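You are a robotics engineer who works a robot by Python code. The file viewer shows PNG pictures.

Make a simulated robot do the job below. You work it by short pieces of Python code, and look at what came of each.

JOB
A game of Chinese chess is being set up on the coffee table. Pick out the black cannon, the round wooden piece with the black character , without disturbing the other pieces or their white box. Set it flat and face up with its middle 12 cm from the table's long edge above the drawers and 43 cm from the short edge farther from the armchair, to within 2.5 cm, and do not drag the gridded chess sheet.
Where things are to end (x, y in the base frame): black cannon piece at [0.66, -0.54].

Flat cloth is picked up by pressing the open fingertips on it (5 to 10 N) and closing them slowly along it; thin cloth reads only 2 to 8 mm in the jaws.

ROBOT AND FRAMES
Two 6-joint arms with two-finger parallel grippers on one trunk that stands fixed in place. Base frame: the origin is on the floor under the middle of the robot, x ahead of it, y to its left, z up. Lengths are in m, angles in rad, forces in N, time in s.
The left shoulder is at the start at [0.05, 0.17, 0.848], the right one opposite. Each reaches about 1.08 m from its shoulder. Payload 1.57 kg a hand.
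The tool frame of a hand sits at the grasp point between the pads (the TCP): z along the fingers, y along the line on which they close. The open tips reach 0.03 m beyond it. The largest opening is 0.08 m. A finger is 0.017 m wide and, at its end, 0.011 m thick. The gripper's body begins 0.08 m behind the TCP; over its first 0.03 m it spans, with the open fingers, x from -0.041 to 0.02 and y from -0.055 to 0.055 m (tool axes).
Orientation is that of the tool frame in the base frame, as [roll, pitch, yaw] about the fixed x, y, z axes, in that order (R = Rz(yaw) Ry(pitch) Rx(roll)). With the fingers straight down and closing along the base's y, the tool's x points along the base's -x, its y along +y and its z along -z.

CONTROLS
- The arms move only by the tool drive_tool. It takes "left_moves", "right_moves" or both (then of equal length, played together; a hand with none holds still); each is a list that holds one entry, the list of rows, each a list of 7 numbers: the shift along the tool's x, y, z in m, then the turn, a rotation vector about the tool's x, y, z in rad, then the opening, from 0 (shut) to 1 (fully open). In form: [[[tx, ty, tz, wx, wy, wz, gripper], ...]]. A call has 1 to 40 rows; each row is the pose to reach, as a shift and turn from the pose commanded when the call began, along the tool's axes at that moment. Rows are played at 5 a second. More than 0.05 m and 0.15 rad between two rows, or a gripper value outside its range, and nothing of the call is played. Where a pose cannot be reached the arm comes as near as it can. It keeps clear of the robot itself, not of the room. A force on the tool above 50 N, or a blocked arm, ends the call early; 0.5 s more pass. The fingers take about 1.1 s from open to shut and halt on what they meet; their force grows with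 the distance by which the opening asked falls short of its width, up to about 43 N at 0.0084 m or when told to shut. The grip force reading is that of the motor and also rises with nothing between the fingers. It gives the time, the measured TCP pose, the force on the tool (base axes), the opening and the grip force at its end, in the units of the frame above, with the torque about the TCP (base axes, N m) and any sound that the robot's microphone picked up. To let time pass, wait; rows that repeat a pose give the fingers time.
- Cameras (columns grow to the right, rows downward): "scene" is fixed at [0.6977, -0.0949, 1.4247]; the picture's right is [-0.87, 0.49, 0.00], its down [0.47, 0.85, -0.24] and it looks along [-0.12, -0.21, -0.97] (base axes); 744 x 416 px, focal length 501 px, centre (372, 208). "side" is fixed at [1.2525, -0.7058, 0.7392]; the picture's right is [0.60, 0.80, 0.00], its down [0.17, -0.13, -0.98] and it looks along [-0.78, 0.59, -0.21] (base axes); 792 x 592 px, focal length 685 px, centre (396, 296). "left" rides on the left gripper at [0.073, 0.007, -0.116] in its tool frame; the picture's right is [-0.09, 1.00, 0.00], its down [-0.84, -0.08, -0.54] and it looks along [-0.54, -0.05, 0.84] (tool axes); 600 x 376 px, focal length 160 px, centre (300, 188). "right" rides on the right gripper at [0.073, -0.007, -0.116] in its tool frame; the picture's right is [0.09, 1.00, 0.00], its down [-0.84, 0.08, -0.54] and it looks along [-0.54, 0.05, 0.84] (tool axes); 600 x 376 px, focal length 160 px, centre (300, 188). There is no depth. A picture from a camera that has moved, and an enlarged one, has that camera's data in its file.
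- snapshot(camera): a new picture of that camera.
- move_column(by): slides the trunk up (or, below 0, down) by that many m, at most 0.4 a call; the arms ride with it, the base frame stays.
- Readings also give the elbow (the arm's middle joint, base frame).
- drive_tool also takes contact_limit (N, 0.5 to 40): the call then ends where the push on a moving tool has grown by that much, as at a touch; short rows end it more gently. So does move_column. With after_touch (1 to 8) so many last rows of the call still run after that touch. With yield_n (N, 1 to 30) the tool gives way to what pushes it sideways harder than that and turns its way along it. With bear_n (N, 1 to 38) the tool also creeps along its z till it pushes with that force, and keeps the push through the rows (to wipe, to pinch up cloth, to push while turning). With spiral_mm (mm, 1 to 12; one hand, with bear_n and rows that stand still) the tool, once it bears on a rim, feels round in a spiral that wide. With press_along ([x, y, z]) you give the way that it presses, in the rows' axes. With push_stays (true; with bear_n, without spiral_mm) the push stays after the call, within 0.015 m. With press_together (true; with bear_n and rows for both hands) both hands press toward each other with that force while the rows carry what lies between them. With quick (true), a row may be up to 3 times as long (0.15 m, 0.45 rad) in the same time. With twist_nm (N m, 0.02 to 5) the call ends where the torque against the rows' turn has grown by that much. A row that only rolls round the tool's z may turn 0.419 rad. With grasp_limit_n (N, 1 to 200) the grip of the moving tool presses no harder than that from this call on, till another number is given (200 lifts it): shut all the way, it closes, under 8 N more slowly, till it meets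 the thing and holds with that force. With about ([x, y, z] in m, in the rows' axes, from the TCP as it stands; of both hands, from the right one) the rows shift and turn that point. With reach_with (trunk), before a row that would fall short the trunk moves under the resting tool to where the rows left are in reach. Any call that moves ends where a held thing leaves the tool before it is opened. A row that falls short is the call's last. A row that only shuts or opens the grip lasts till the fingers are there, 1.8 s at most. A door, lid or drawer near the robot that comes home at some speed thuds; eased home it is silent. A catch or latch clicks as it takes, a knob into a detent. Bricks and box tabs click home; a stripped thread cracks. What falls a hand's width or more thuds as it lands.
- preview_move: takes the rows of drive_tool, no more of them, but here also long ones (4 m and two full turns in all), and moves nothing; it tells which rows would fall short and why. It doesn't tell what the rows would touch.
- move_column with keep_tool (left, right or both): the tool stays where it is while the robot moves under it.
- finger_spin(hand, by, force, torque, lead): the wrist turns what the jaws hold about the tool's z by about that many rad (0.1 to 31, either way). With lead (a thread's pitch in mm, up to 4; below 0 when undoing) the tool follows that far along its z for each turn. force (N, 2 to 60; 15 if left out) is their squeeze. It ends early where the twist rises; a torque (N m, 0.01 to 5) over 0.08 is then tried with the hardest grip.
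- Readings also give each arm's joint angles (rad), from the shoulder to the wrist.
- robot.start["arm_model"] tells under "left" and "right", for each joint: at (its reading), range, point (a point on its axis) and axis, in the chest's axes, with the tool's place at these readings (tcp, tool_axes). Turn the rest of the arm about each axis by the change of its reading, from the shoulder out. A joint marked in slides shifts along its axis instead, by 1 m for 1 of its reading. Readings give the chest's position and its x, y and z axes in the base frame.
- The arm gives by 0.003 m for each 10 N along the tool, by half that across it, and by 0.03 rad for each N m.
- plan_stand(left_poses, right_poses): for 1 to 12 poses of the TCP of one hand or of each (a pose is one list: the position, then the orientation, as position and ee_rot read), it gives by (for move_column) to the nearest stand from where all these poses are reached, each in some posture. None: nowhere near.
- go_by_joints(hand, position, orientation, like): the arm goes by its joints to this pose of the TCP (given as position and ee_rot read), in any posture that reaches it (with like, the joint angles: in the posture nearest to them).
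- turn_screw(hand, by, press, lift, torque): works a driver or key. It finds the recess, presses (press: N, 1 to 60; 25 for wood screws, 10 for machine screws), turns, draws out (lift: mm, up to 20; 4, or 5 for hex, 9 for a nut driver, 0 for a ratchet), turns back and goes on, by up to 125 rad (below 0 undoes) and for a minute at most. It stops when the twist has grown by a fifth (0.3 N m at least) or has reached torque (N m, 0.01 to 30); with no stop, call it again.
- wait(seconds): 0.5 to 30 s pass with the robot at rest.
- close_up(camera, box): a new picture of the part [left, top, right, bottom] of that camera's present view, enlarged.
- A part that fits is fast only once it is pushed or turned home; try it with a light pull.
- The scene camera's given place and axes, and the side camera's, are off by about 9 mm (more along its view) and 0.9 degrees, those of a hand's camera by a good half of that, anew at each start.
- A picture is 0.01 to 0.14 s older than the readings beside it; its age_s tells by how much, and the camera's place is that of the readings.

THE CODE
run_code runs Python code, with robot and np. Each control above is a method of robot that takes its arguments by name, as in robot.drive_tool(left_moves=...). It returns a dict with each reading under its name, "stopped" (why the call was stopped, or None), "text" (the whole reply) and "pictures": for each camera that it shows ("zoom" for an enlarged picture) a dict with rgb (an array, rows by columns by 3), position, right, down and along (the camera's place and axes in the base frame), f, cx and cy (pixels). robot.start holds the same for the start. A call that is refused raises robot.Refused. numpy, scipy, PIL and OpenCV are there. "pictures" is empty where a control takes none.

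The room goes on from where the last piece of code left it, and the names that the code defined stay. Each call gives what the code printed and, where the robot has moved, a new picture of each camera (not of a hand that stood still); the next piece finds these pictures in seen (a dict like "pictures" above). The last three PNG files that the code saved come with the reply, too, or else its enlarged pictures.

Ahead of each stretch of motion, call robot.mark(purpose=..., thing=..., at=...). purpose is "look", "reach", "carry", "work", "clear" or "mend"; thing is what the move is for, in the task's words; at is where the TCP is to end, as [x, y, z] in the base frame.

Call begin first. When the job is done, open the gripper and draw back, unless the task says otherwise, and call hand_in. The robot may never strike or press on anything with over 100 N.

Request:
begin()

```text
The code runs in /workdir/runs/start0.
time_s: 0.0
left_position: [0.792, 0.1691, 0.627]
left_ee_rot: [3.141, -0.001, 3.14]
left_ft_force: [0.3, -0.8, -0.5]
left_wrist_torque: [-0.01, 0.01, -0.03]
left_finger_gap: 0.0798
left_gripper_force: 0.0
left_joint angles: [0.0, 0.0, 0.159, 0.185, 0.0, -1.571, 0.0]
left_elbow: [0.6935, 0.1691, 0.8465]
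right_position: [0.4491, -0.5408, 0.628]
right_ee_rot: [-3.139, -0.002, -3.142]
right_ft_force: [0.4, -0.1, 0.9]
right_wrist_torque: [-0.04, 0.02, -0.06]
right_finger_gap: 0.08
right_gripper_force: 0.0
right_joint angles: [0.745, 0.0, 0.101, 0.042, -0.002, -1.571, -0.745]
right_elbow: [0.3775, -0.4745, 0.8484]
trunk travel left (down, up): [-0.353, 0.617]
chest position: [0.0007, -0.001, 0.8476]
chest axes: [[1.0, -0.0002, -0.0005], [0.0002, 1.0, 0.0005], [0.0005, -0.0005, 1.0]]
at 0 s; pictures: scene, right, left, side
```

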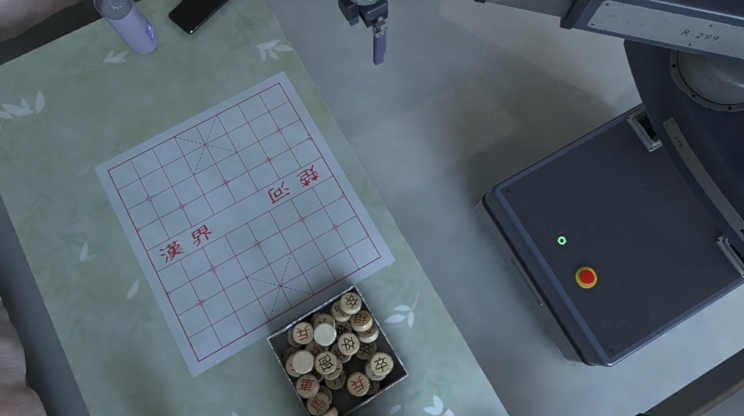

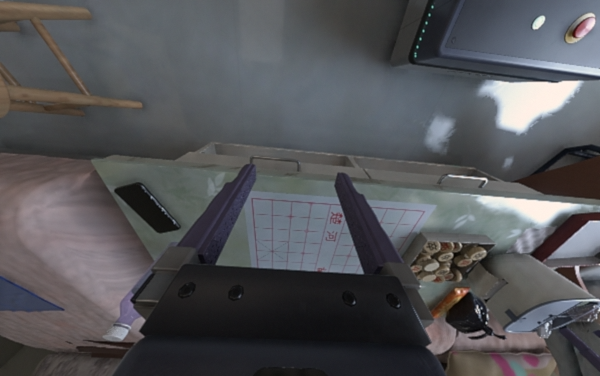

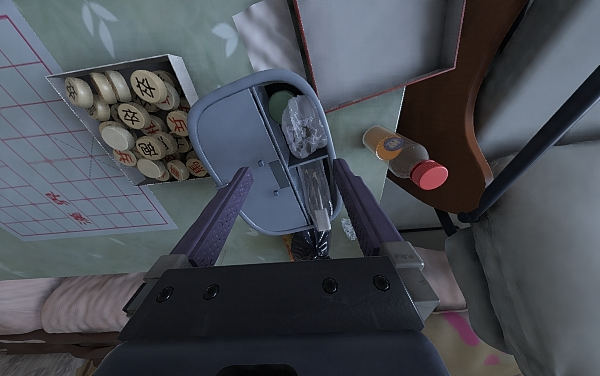

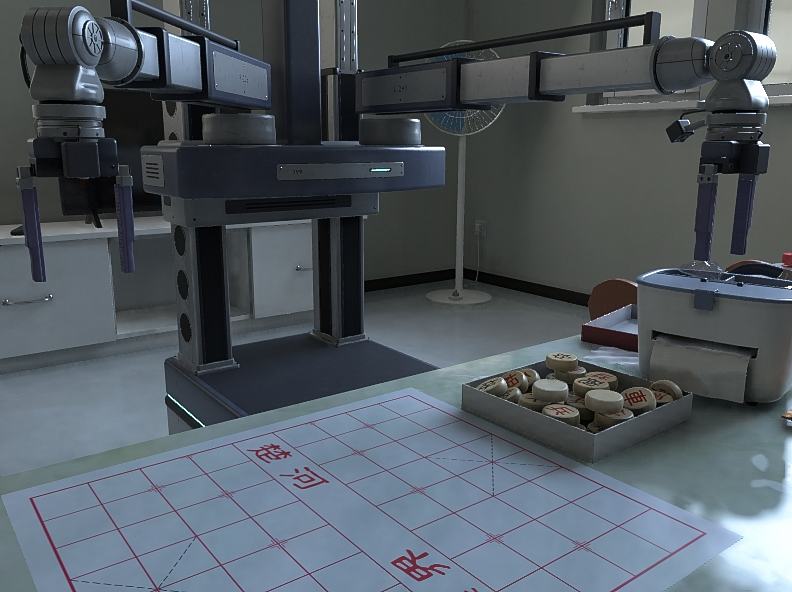

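```python
from PIL import Image
print(robot.start["arm_model"])
def save(p,name):
    Image.fromarray(np.asarray(p['rgb']).astype(np.uint8)).save(name)
z1=robot.close_up(camera="scene",box=[260,280,420,416])
z2=robot.close_up(camera="side",box=[450,330,710,470])
z3=robot.close_up(camera="left",box=[40,45,220,195])
for i,z in enumerate([z1,z2,z3]):
    p=z['pictures']['zoom']; print({k:v for k,v in p.items() if k!='rgb'},p['rgb'].shape)
    save(p,f'z{i}.png')
```

```text
{'left': {'at': [0.0, 0.0, 0.15813, 0.18431, 0.0, -1.5708, 0.0], 'range': [[-1.8675, 1.8675], [0.0, 0.0], [0.0, 0.24435], [0.0, 0.24435], [-2.86234, 2.86234], [-2.00713, 2.00713], [-3.00197, 3.00197]], 'point': [[0.0496, 0.1704, -0.1094], [0.0496, 0.1704, 0.0006], [0.4878, 0.1704, 0.0008], [0.6921, 0.1704, 0.0009], [0.6921, 0.1704, 0.0009], [0.7921, 0.1704, 0.001], [0.7922, 0.1704, -0.064]], 'axis': [[-0.0005, 0.0005, 1.0], [0.0, 0.0, 0.0], [1.0, 0.0, 0.0005], [1.0, 0.0, 0.0005], [-1.0, 0.0, -0.0005], [0.0, -1.0, 0.0005], [-0.0005, 0.0005, 1.0]], 'slides': [False, False, True, True, False, False, False], 'tcp': [0.7922, 0.1703, -0.219], 'tool_axes': [[-1.0, 0.0, -0.0005], [0.0, 1.0, -0.0005], [0.0005, -0.0005, -1.0]]}, 'right': {'at': [0.7456, 0.0, 0.10193, 0.04154, -0.0014, -1.5701, -0.74526], 'range': [[-1.8675, 1.8675], [0.0, 0.0], [0.0, 0.24435], [0.0, 0.24435], [-2.86234, 2.86234], [-2.00713, 2.00713], [-3.00197, 3.00197]], 'point': [[0.0496, -0.1696, -0.1092], [0.0496, -0.1696, 0.0008], [0.3301, -0.4286, 0.0011], [0.3753, -0.4703, 0.0011], [0.3753, -0.4703, 0.0011], [0.4488, -0.5382, 0.0012], [0.4488, -0.5383, -0.0638]], 'axis': [[0.0005, -0.0005, -1.0], [0.0, 0.0, 0.0], [0.7347, -0.6784, 0.0007], [0.7347, -0.6784, 0.0007], [0.7347, -0.6784, 0.0007], [-0.6784, -0.7347, 0.0015], [0.0001, -0.0021, -1.0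]], 'slides': [False, False, True, True, False, False, False], 'tcp': [0.4488, -0.5386, -0.2188], 'tool_axes': [[-1.0, 0.0004, -0.0001], [0.0004, 1.0, -0.0021], [0.0001, -0.0021, -1.0]]}}
{'position': array([ 0.6977, -0.0949,  1.4247]), 'right': array([-0.8737,  0.4864,  0.    ]), 'down': array([ 0.4721,  0.848 , -0.241 ]), 'along': array([-0.1172, -0.2106, -0.9705]), 'f': 1533.4, 'cx': 469.9, 'cy': -220.2, 'age_s': 0.127} (416, 744, 3)
{'position': array([ 1.2525, -0.7058,  0.7392]), 'right': array([0.6027, 0.7979, 0.    ]), 'down': array([ 0.1669, -0.1261, -0.9779]), 'along': array([-0.7803,  0.5894, -0.2092]), 'f': 2085.3, 'cx': -164.5, 'cy': -20.8, 'age_s': 0.121} (592, 792, 3)
{'position': array([0.721 , 0.1754, 0.7437]), 'right': array([ 9.230e-02,  9.957e-01, -6.000e-04]), 'down': array([ 0.8368, -0.0773,  0.542 ]), 'along': array([ 0.5396, -0.0506, -0.8404]), 'f': 401.0, 'cx': 726.1, 'cy': 358.5, 'age_s': 0.109} (376, 600, 3)
at 0 s; pictures: z0.png, z1.png, z2.png
```

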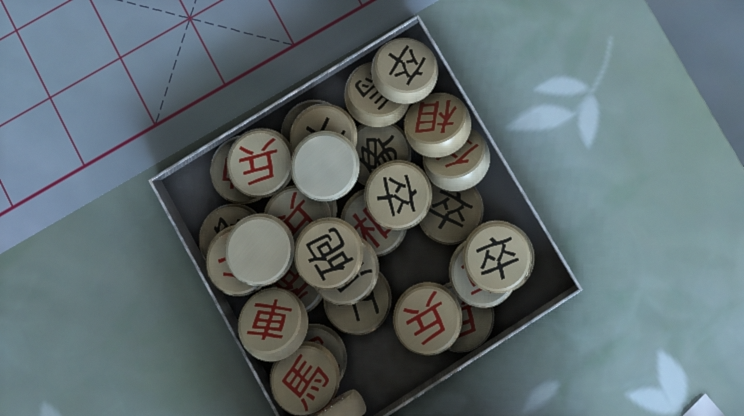

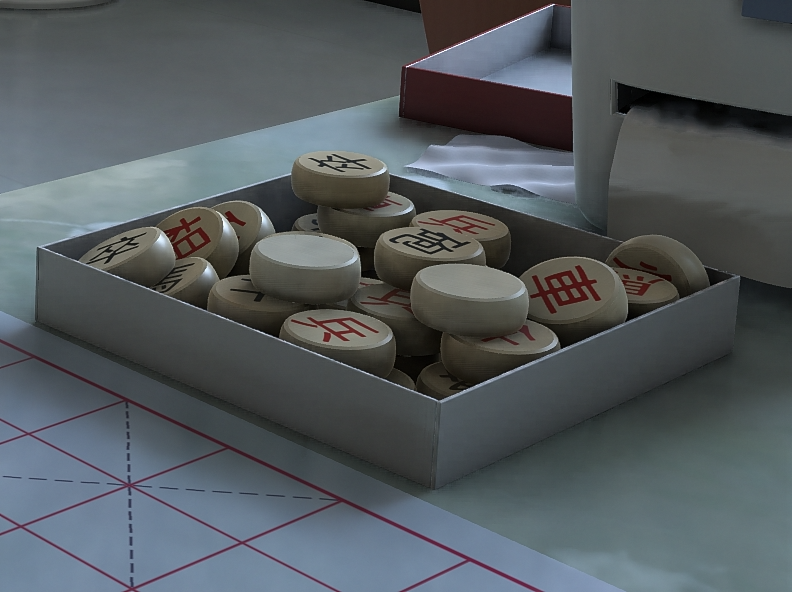

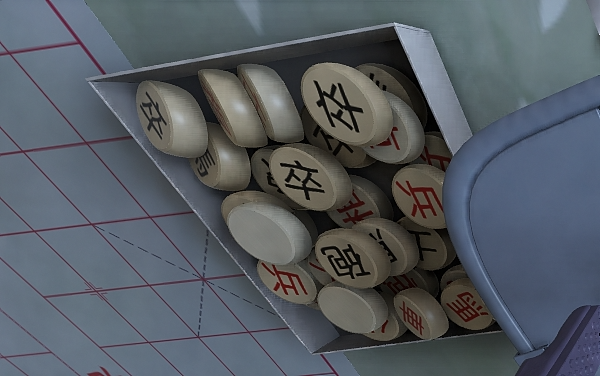

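```python
z1=robot.close_up(camera="scene",box=[275,330,385,392])
z2=robot.close_up(camera="side",box=[535,345,660,438])
z3=robot.close_up(camera="left",box=[100,115,196,175])
Z=[z['pictures']['zoom'] for z in (z1,z2,z3)]
for i,p in enumerate(Z):
    print({k:v for k,v in p.items() if k!='rgb'},p['rgb'].shape)
    Image.fromarray(np.asarray(p['rgb']).astype(np.uint8)).resize((p['rgb'].shape[1]*2,p['rgb'].shape[0]*2),Image.LANCZOS).save(f'z{i}.png')
```

```text
{'position': array([ 0.6977, -0.0949,  1.4247]), 'right': array([-0.8737,  0.4864,  0.    ]), 'down': array([ 0.4721,  0.848 , -0.241 ]), 'along': array([-0.1172, -0.2106, -0.9705]), 'f': 3363.5, 'cx': 653.8, 'cy': -818.6, 'age_s': 0.127} (416, 744, 3)
{'position': array([ 1.2525, -0.7058,  0.7392]), 'right': array([0.6027, 0.7979, 0.    ]), 'down': array([ 0.1669, -0.1261, -0.9779]), 'along': array([-0.7803,  0.5894, -0.2092]), 'f': 4337.5, 'cx': -880.7, 'cy': -309.1, 'age_s': 0.121} (592, 792, 3)
{'position': array([0.721 , 0.1754, 0.7437]), 'right': array([ 9.230e-02,  9.957e-01, -6.000e-04]), 'down': array([ 0.8368, -0.0773,  0.542 ]), 'along': array([ 0.5396, -0.0506, -0.8404]), 'f': 999.8, 'cx': 1250.0, 'cy': 456.8, 'age_s': 0.109} (376, 600, 3)
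at 0 s; pictures: z0.png, z1.png, z2.png
```

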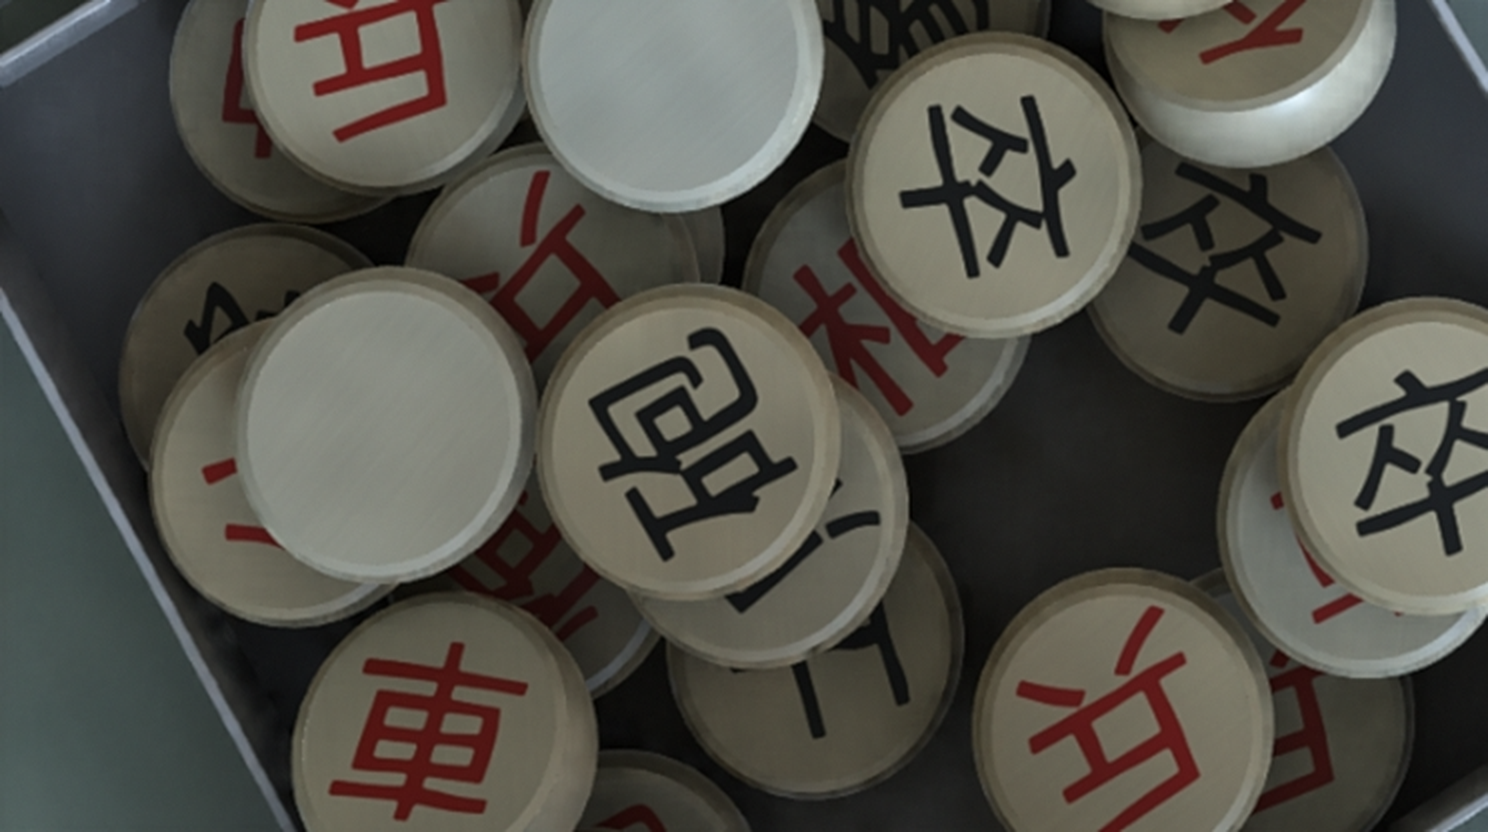

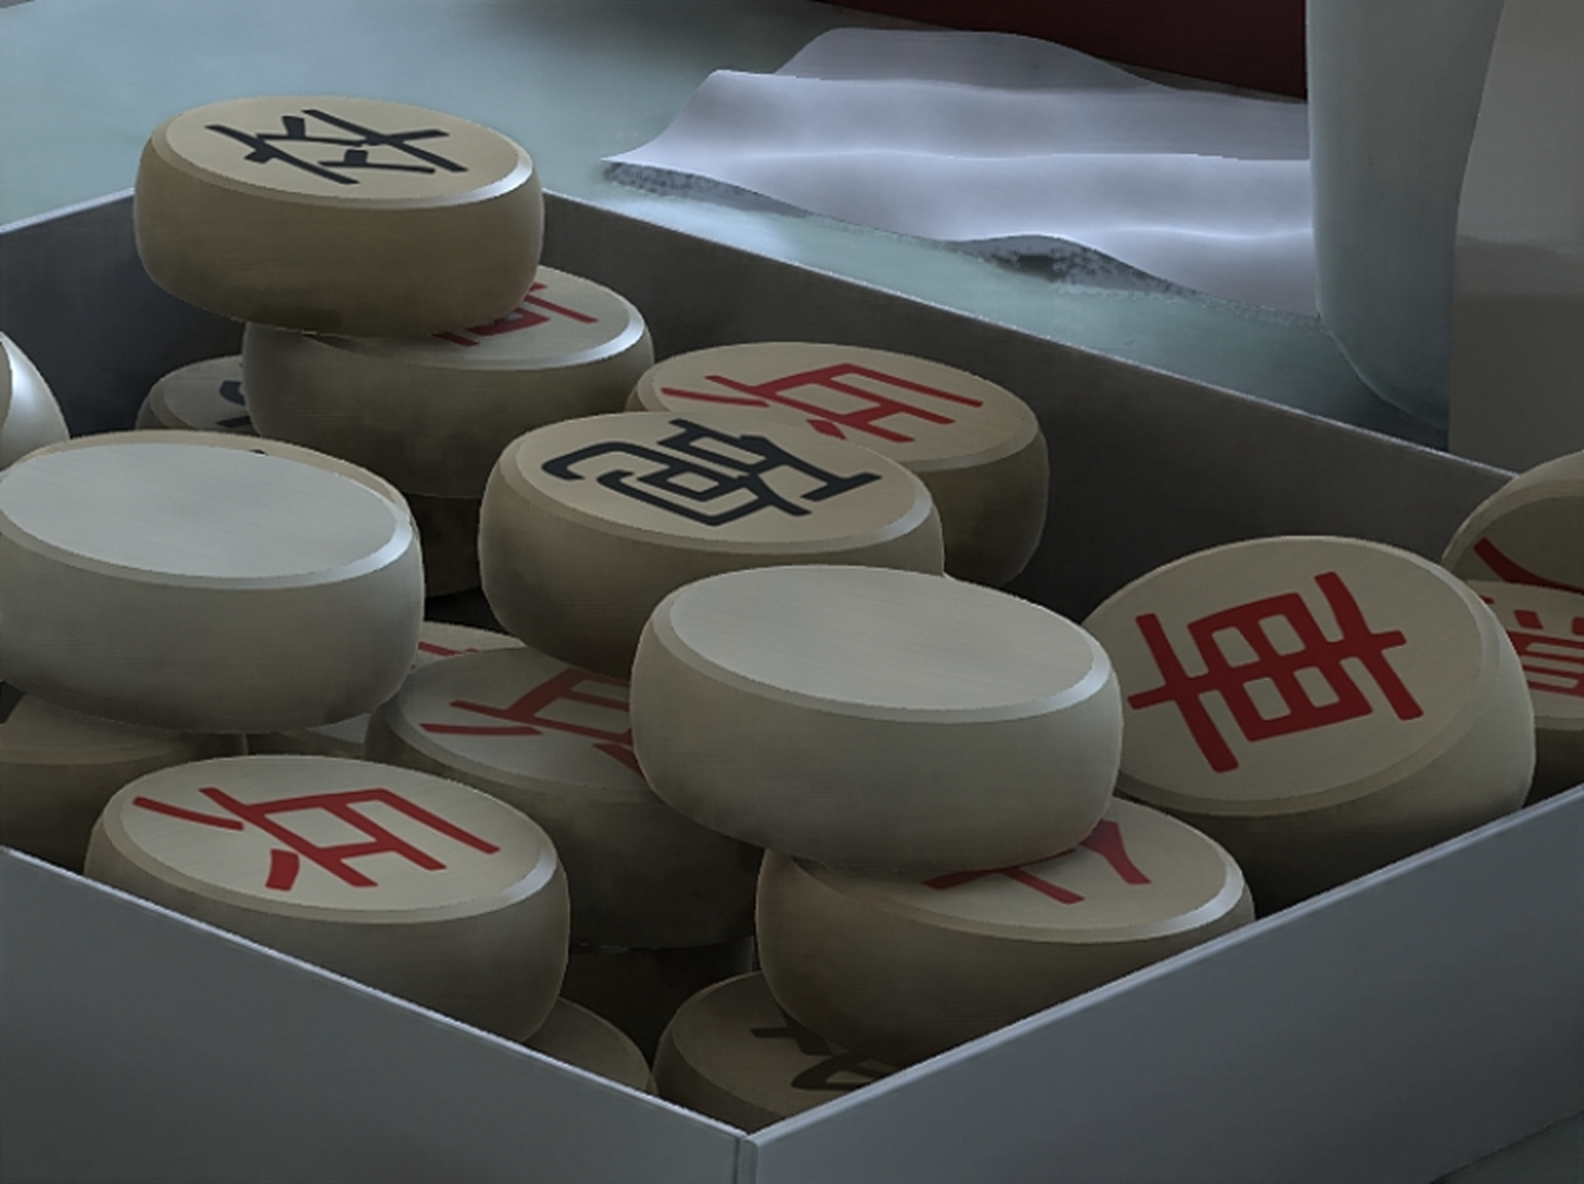

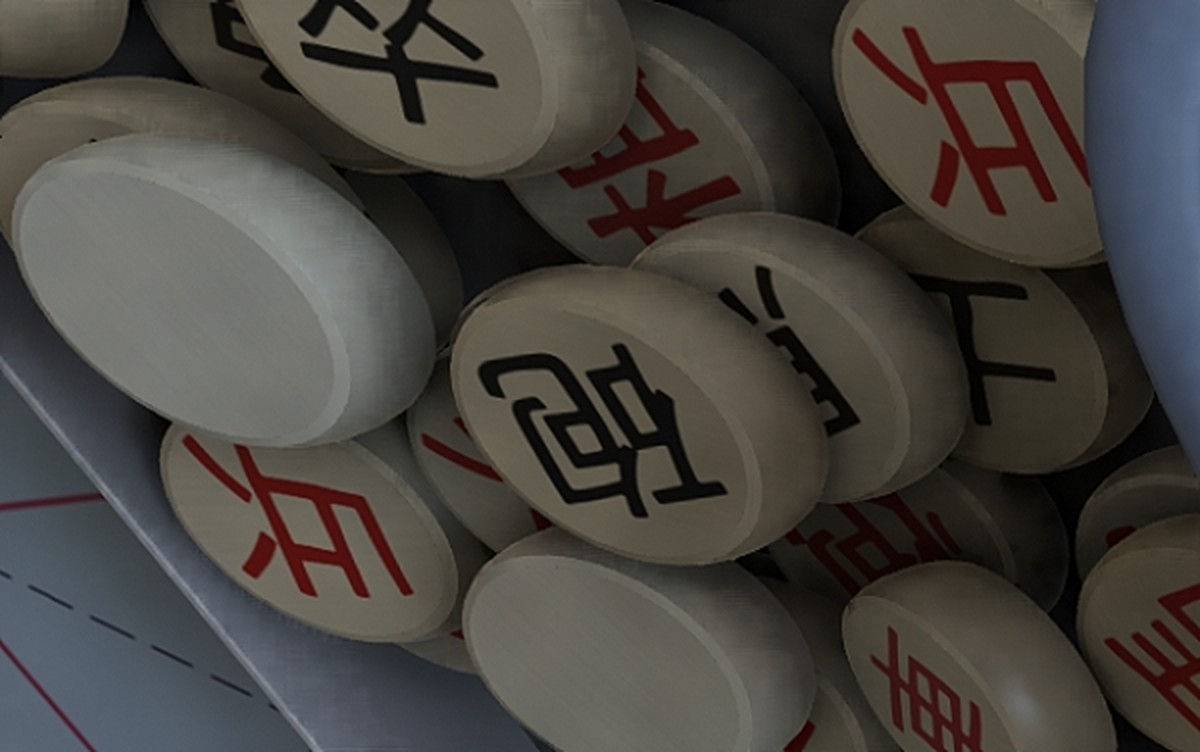

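```python
def ray(p,u,v):
    d=np.array(p['along'])+np.array(p['right'])*(u-p['cx'])/p['f']+np.array(p['down'])*(v-p['cy'])/p['f']
    return np.array(p['position']),d/np.linalg.norm(d)
def tri(obs):
    A=np.zeros((3,3));b=np.zeros(3);R=[]
    for p,u,v in obs:
        o,d=ray(p,u,v);M=np.eye(3)-np.outer(d,d);A+=M;b+=M@o;R.append((o,M))
    x=np.linalg.solve(A,b)
    return x,[round(float(np.linalg.norm(M@(x-o))),4) for o,M in R]
def proj(p,X):
    d=np.array(X)-p['position'];z=d@p['along']
    return np.array([p['cx']+p['f']*(d@p['right'])/z,p['cy']+p['f']*(d@p['down'])/z]).T
def onz(p,u,v,z):
    o,d=ray(p,u,v);return o+d*(z-o[2])/d[2]
np.set_printoptions(precision=4,suppress=True)
pts={'cannon':[(688,441),(717,478),(603,428)],
'blankA':[(380,425),(878,638),(603,662)],
'blankB':[(670,58),(195,510),(178,298)],
'bing':[(1124,725),(840,400),(975,115)],
}
for k,v in pts.items():
    print(k,tri([(Z[i],v[i][0]/2,v[i][1]/2) for i in range(3)]))
    for a,b in [(0,1),(0,2),(1,2)]: print('   ',tri([(Z[i],v[i][0]/2,v[i][1]/2) for i in (a,b)]))
S=robot.start['pictures']
print({k:(S[k]['f'],S[k]['cx'],S[k]['cy']) for k in S})
for k in S: Image.fromarray(np.asarray(S[k]['rgb']).astype(np.uint8)).resize((S[k]['rgb'].shape[1]*2,S[k]['rgb'].shape[0]*2),Image.LANCZOS).save(f's_{k}.png')
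print('sheet corner',tri([(S['scene'],395,261),(S['side'],412,388),(S['right'],435,205)]))
print('sheet corner',tri([(S['scene'],283,71),(S['side'],2,495)]))
print('sheet corner',tri([(S['scene'],193,377),(S['side'],742,537),(S['left'],174,223)]))
```

```text
cannon (array([ 0.794 , -0.0875,  0.4813]), [0.0026, 0.0045, 0.0059])
    (array([ 0.7976, -0.0878,  0.482 ]), [0.0018, 0.0018])
    (array([ 0.7925, -0.0895,  0.48  ]), [0.0039, 0.0039])
    (array([ 0.7917, -0.0844,  0.4816]), [0.0048, 0.0048])
blankA (array([ 0.8282, -0.1098,  0.4807]), [0.0034, 0.004, 0.0066])
    (array([ 0.8321, -0.1103,  0.4821]), [0.0011, 0.0011])
    (array([ 0.8271, -0.112 ,  0.4786]), [0.0048, 0.0048])
    (array([ 0.825 , -0.1064,  0.4809]), [0.0048, 0.0048])
blankB (array([ 0.7725, -0.1321,  0.4817]), [0.0033, 0.0043, 0.006])
    (array([ 0.7764, -0.133 ,  0.4827]), [0.0019, 0.0019])
    (array([ 0.771 , -0.1346,  0.48  ]), [0.0042, 0.0042])
    (array([ 0.7696, -0.128 ,  0.482 ]), [0.0044, 0.0044])
bing (array([ 0.7619, -0.0264,  0.4679]), [0.0021, 0.0052, 0.0059])
    (array([ 0.7653, -0.0264,  0.4679]), [0.0025, 0.0025])
    (array([ 0.7598, -0.0281,  0.4676]), [0.0035, 0.0035])
    (array([ 0.7605, -0.0242,  0.4682]), [0.0053, 0.0053])
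{'scene': (501.3, 372.0, 208.0), 'right': (160.0, 300.0, 188.0), 'left': (160.0, 300.0, 188.0), 'side': (684.6, 396.0, 296.0)}
sheet corner (array([ 0.5941, -0.1899,  0.4369]), [0.004, 0.0062, 0.0035])
sheet corner (array([ 0.6023, -0.6566,  0.4473]), [0.0086, 0.0086])
sheet corner (array([ 1.0199, -0.1904,  0.4339]), [0.0111, 0.0062, 0.017])
at 0 s; pictures: s_right.png, s_left.png, s_side.png
```

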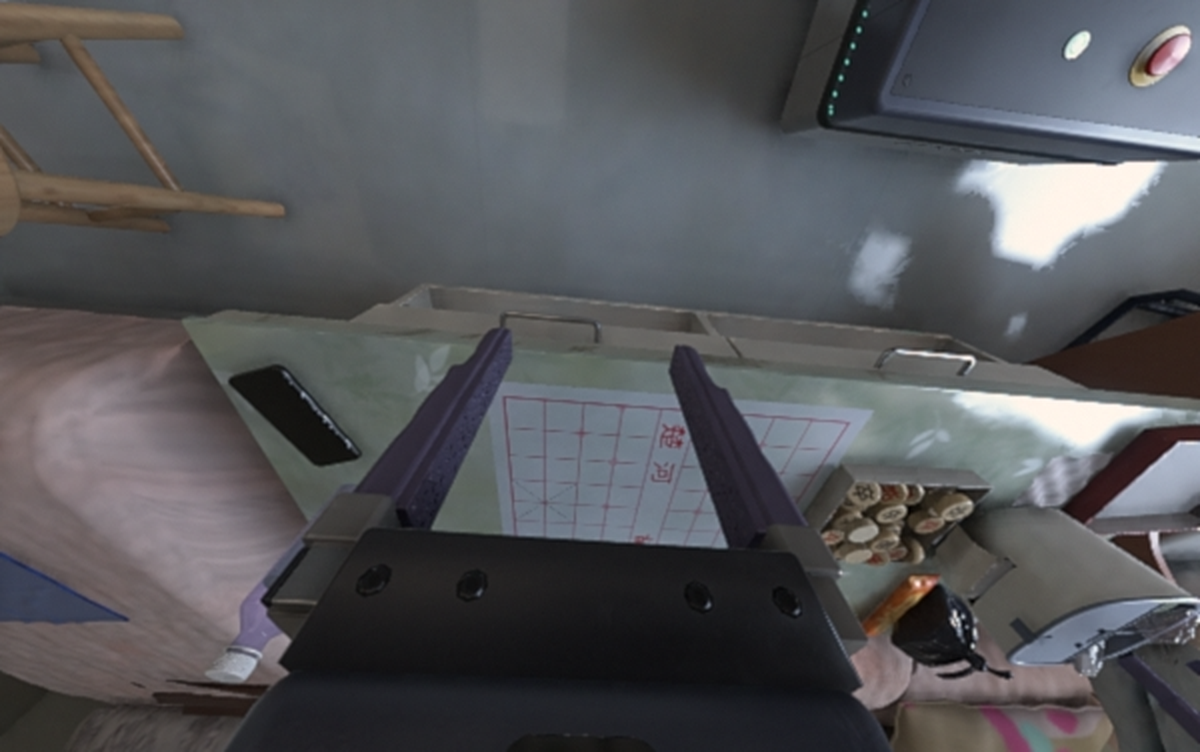

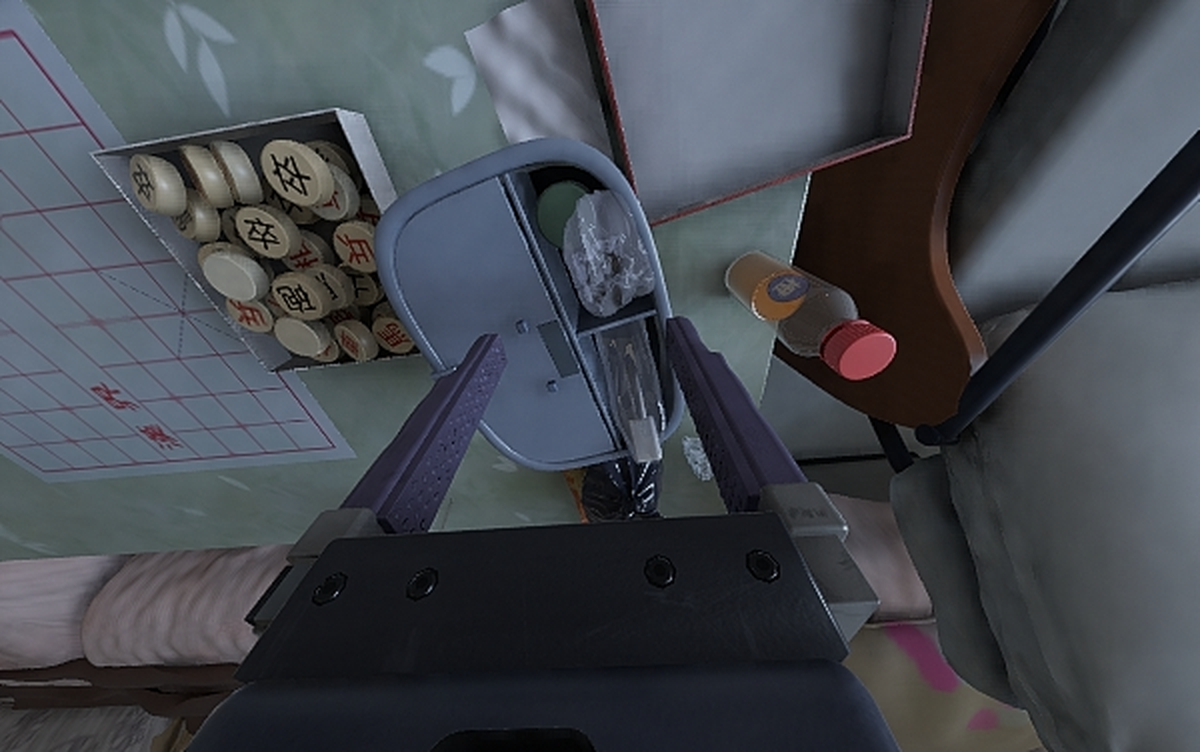

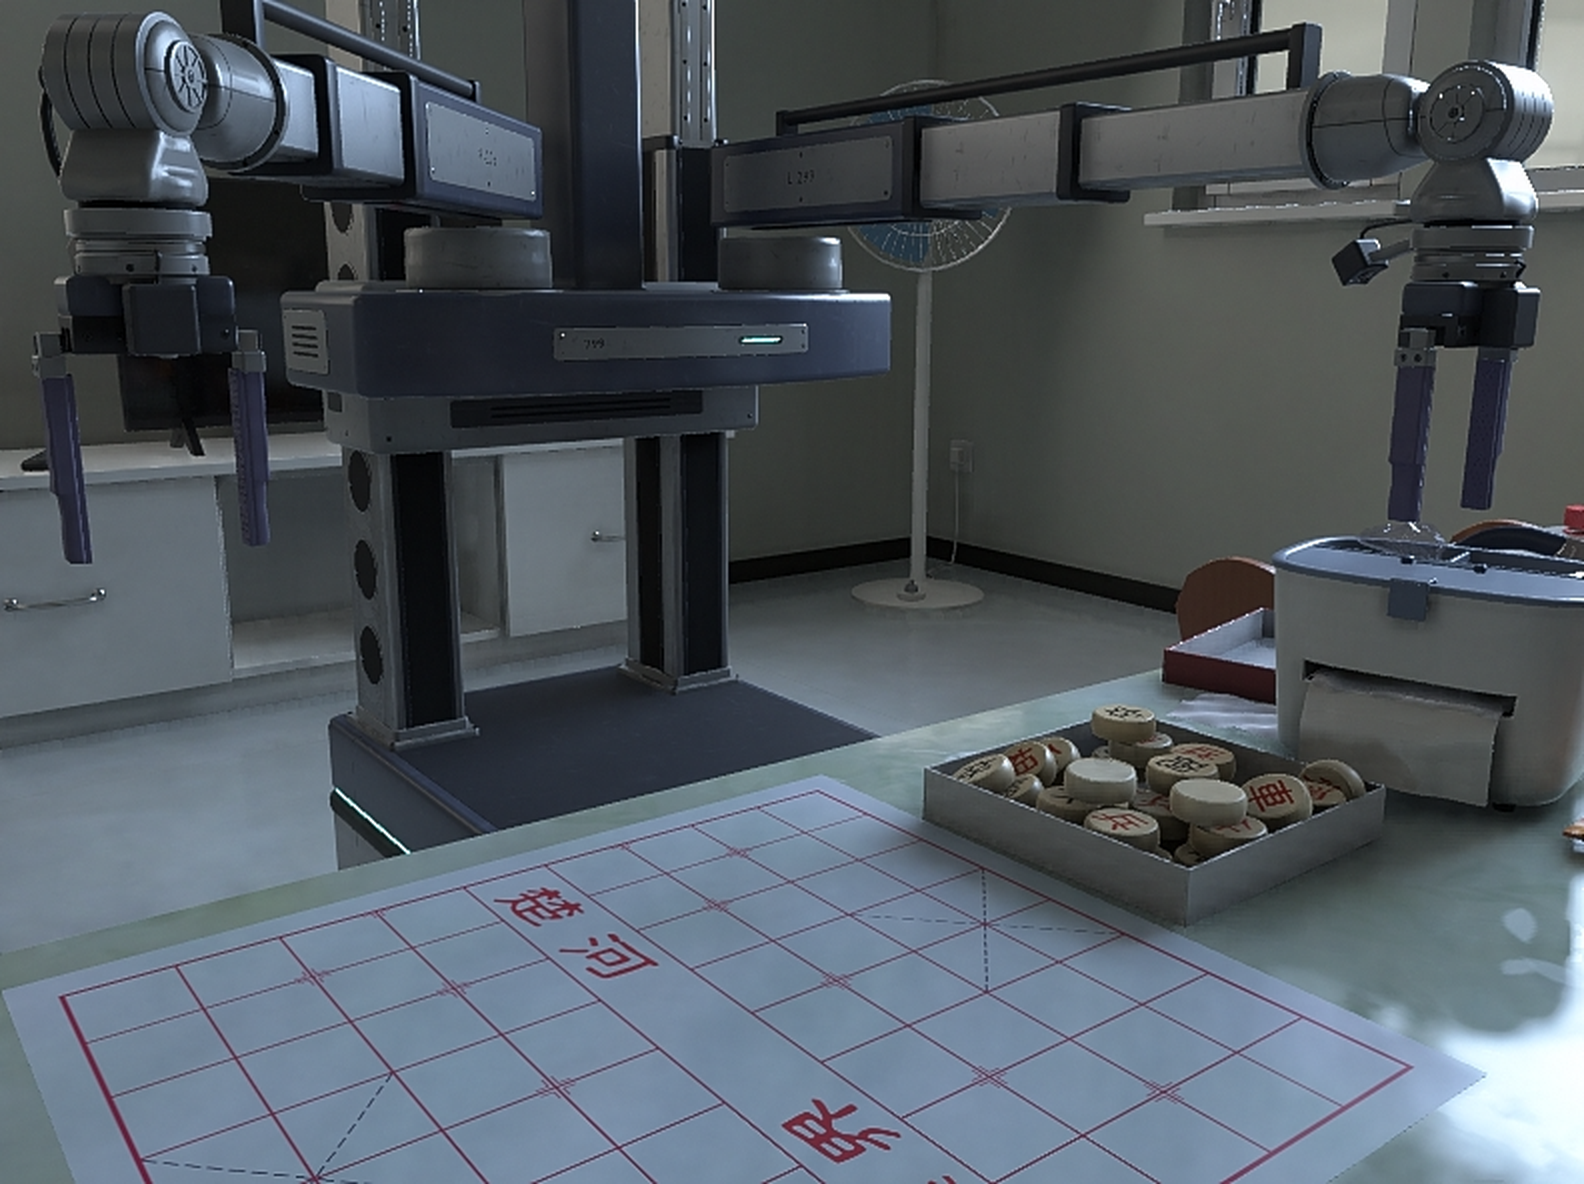

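```python
r=robot.preview_move(right_moves=[[[-0.345,0.45,0,0,0,0,1],[-0.345,0.45,0.02,0,0,0,1],[-0.345,0.45,0.05,0,0,0,1],[-0.345,0.45,0.13,0,0,0,1]]]);print(r['text'])
r=robot.preview_move(right_moves=[[[-0.345,0.45,0,0,0,0,1],[-0.345,0.45,0.02,0,0,0,1],[-0.345,0.45,0.05,0,0,0,1],[-0.345,0.45,0.13,0,0,0,1]]],left_moves=[[[0.33,0,0,0,0,0,1],[0.33,0,0.02,0,0,0,1],[0.33,0,0.05,0,0,0,1],[0.33,0,0.13,0,0,0,1]]]);print(r['text'])
print(robot.plan_stand(right_poses=[[0.794,-0.088,0.5,np.pi,0,np.pi]])['text'])
print(robot.plan_stand(right_poses=[[0.794,-0.088,0.5,np.pi,0,np.pi],[0.794,-0.088,0.54,np.pi,0,np.pi],[0.66,-0.54,0.465,np.pi,0,np.pi]])['text'])
print(robot.start.keys())
z1=robot.close_up(camera="side",box=[620,200,792,330])
z2=robot.close_up(camera="right",box=[400,210,600,360])
z3=robot.close_up(camera="left",box=[180,50,400,250])
```

```text
right hand would fall short: row 2, 3, 4 (row 2: the arm can't take that pose from this posture; short by 0.02 m and 0.0 rad; no clear posture reaches the last pose from here; with reach_with the robot looks for a place from which the rows are in reach)
left hand would fall short: row 2, 3, 4 (row 2: joint 2, 3 at its end (1 is at the shoulder); short by 0.019 m and 0.0 rad; no clear posture reaches the last pose from here; with reach_with the robot looks for a place from which the rows are in reach)
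right hand would fall short: row 2, 3, 4 (row 2: the arm can't take that pose from this posture; short by 0.02 m and 0.0 rad; no clear posture reaches the last pose from here; with reach_with the robot looks for a place from which the rows are in reach)
by: None
by: None
dict_keys(['stopped', 'text', 'time_s', 'left_position', 'left_ee_rot', 'left_ft_force', 'left_wrist_torque', 'left_finger_gap', 'left_gripper_force', 'left_joint angles', 'left_elbow', 'right_position', 'right_ee_rot', 'right_ft_force', 'right_wrist_torque', 'right_finger_gap', 'right_gripper_force', 'right_joint angles', 'right_elbow', 'trunk travel left (down, up)', 'chest position', 'chest axes', 'pictures', 'arm_model'])
at 0 s; pictures: scene, side, 012_zoom.png, 013_zoom.png, 014_zoom.png
```

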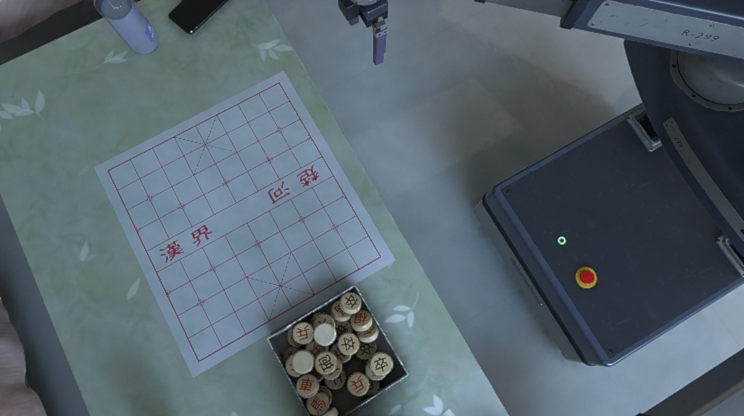

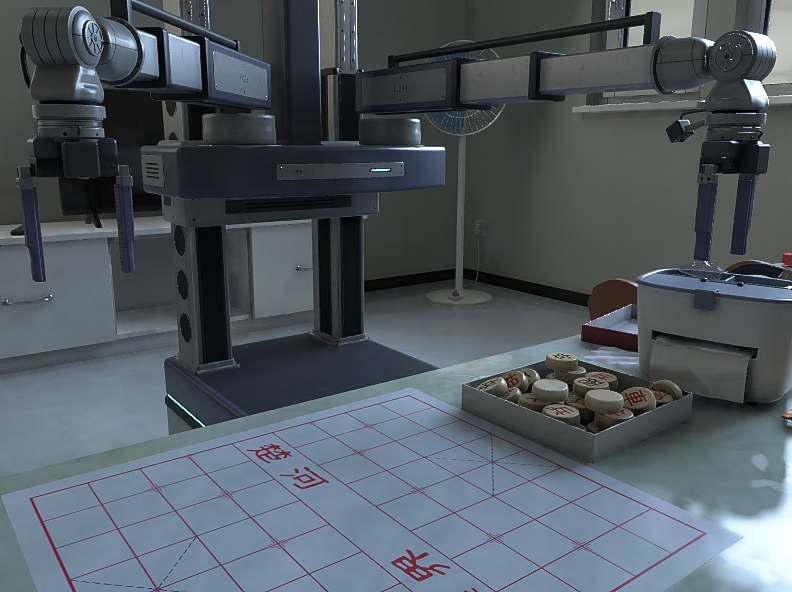

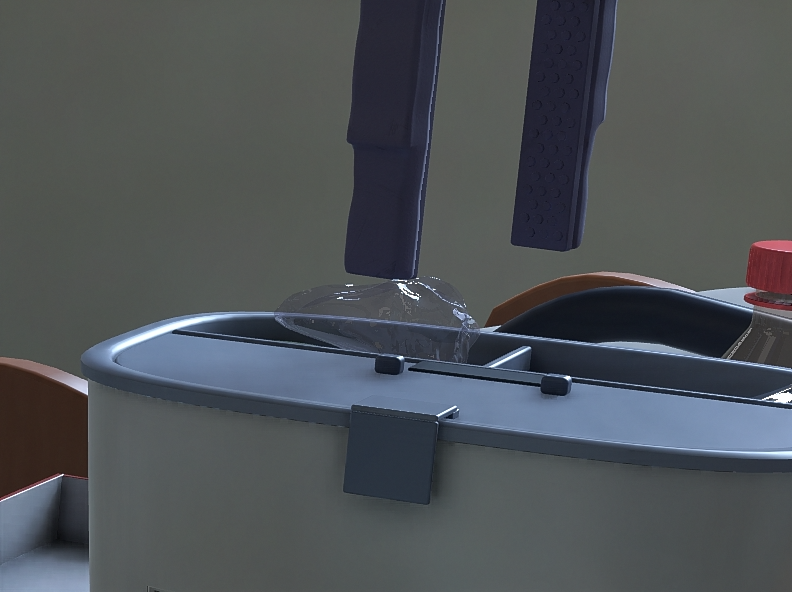

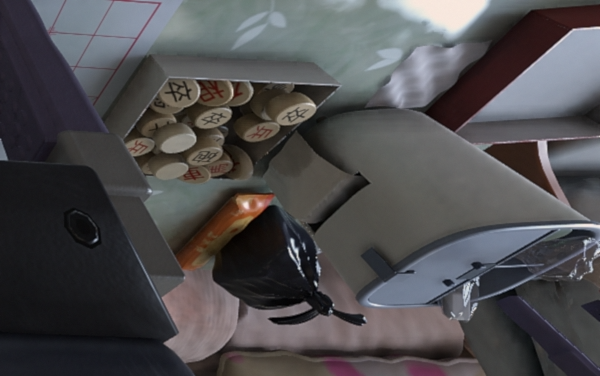

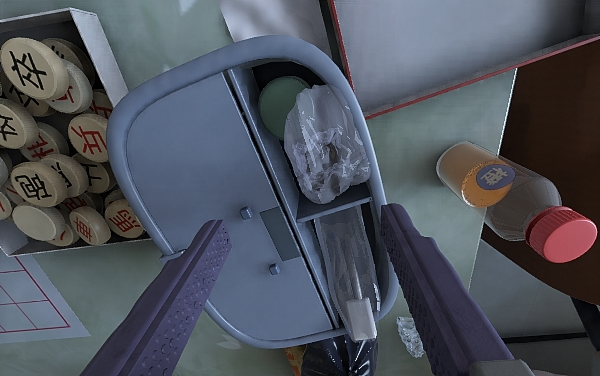

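```python
def cu(cam,box,name=None,s=2):
    p=robot.close_up(camera=cam,box=box)['pictures']['zoom']
    if name: Image.fromarray(np.asarray(p['rgb']).astype(np.uint8)).resize((p['rgb'].shape[1]*s,p['rgb'].shape[0]*s),Image.LANCZOS).save(name)
    return p
print('bag',tri([(z1['pictures']['zoom'],405,280),(z3['pictures']['zoom'],325,140)]))
def bright(p,name,g=0.6,s=2):
    a=(255*(np.asarray(p['rgb'])/255.)**g).astype(np.uint8)
    Image.fromarray(a).resize((a.shape[1]*s,a.shape[0]*s),Image.LANCZOS).save(name)
F1=cu('side',[15,200,147,299]);bright(F1,'f1.png')
F2=cu('right',[230,150,370,238]);bright(F2,'f2.png')
F3=cu('scene',[310,0,434,70]);bright(F3,'f3.png')
```

```text
bag (array([0.7625, 0.1813, 0.5882]), [0.0119, 0.0119])
at 0 s; pictures: f1.png, f2.png, f3.png
```

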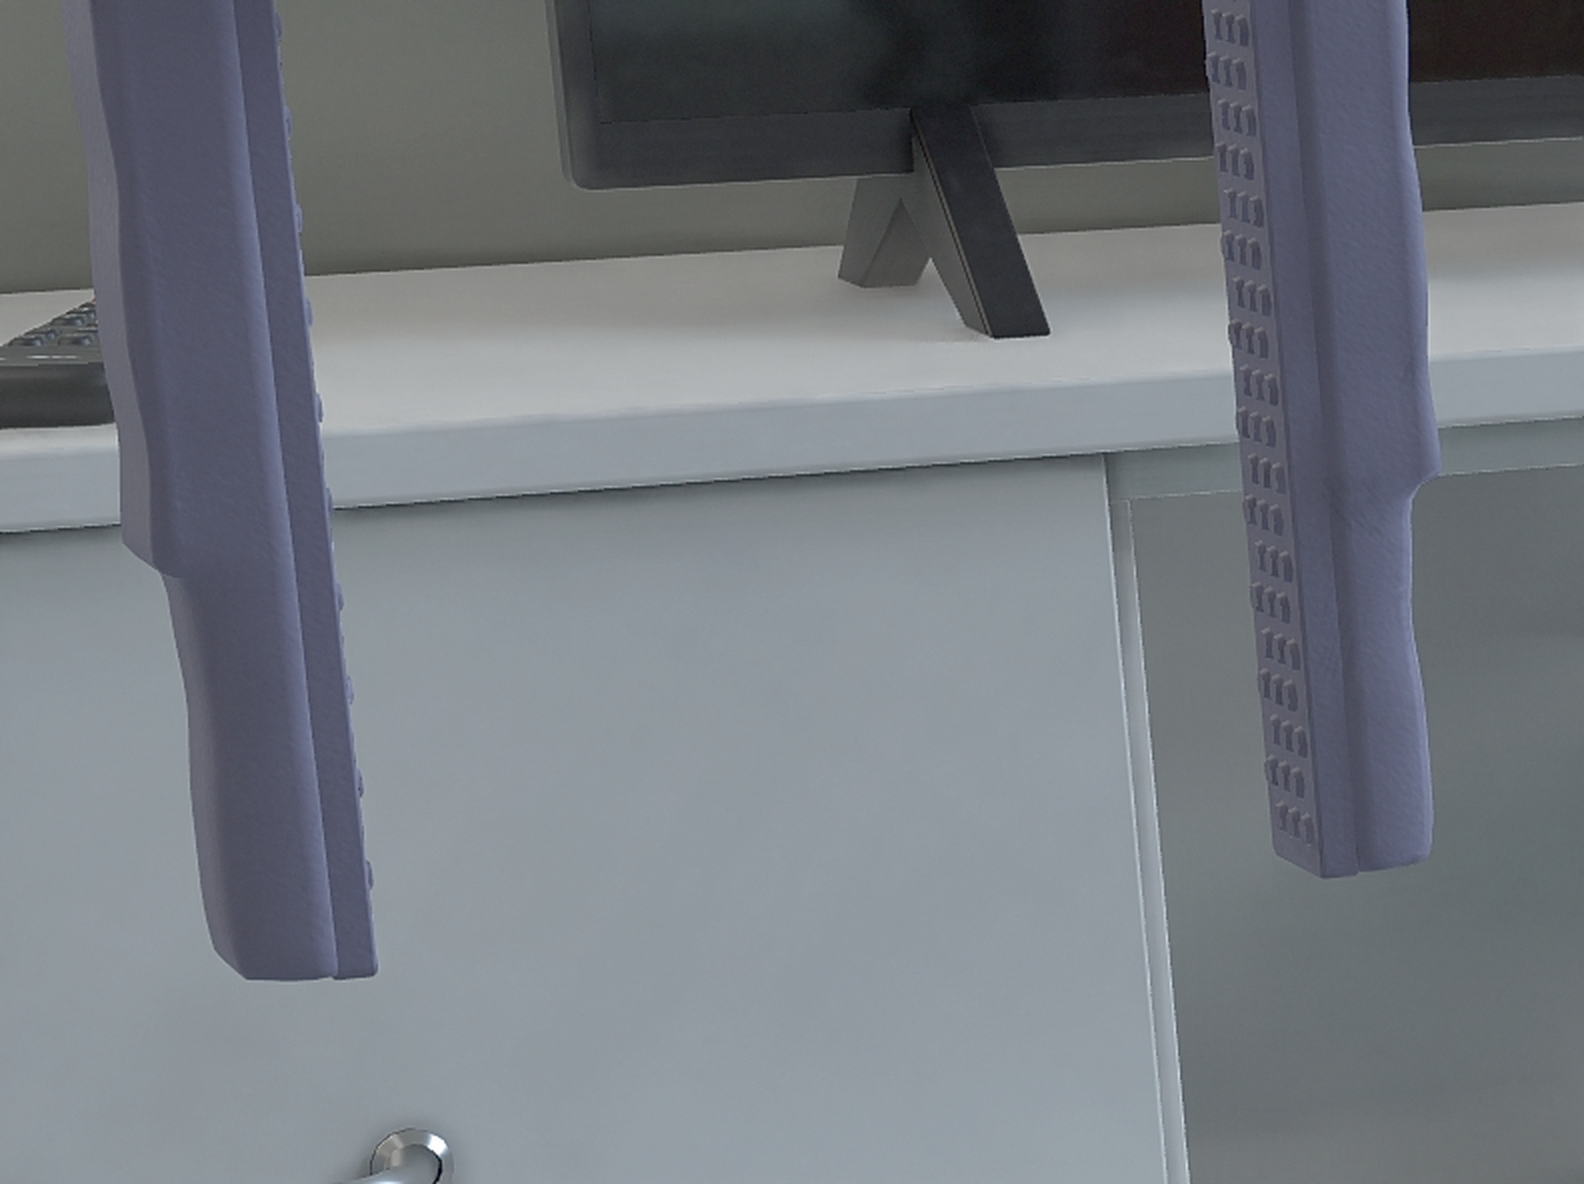

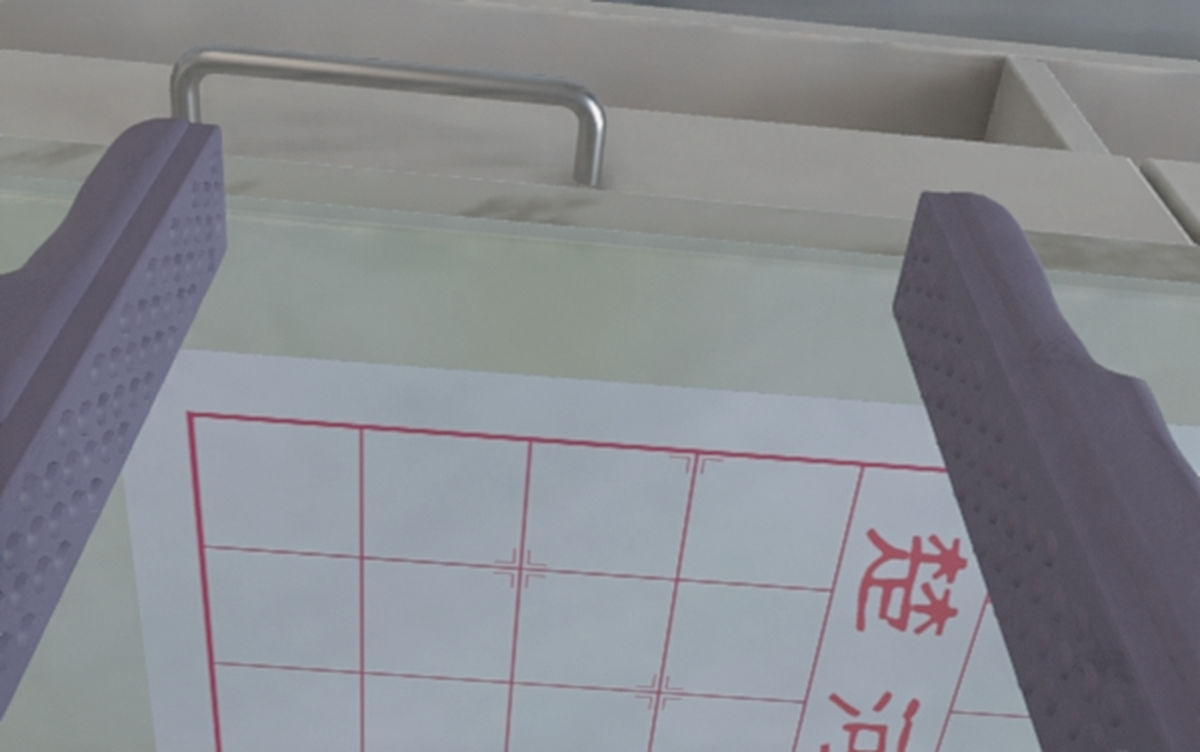

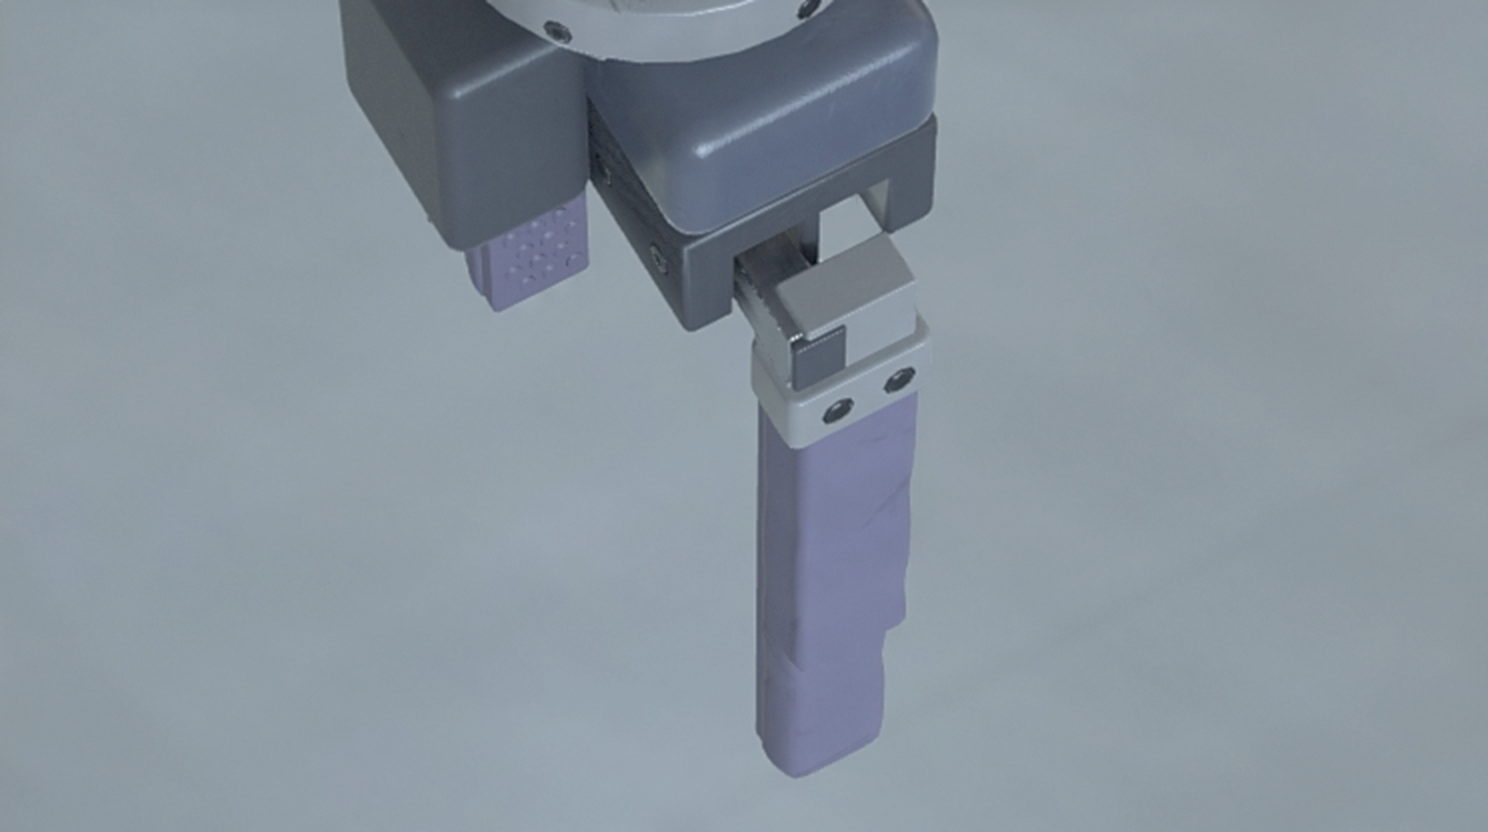

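```python
F4=cu('side',[660,190,792,289]);bright(F4,'f1.png')
F5=cu('left',[225,140,365,228]);bright(F5,'f2.png')
G0=cu('scene',[0,55,600,390]);bright(G0,'f3.png',g=0.8)
```

```text
at 0 s; pictures: f1.png, f2.png, f3.png
```

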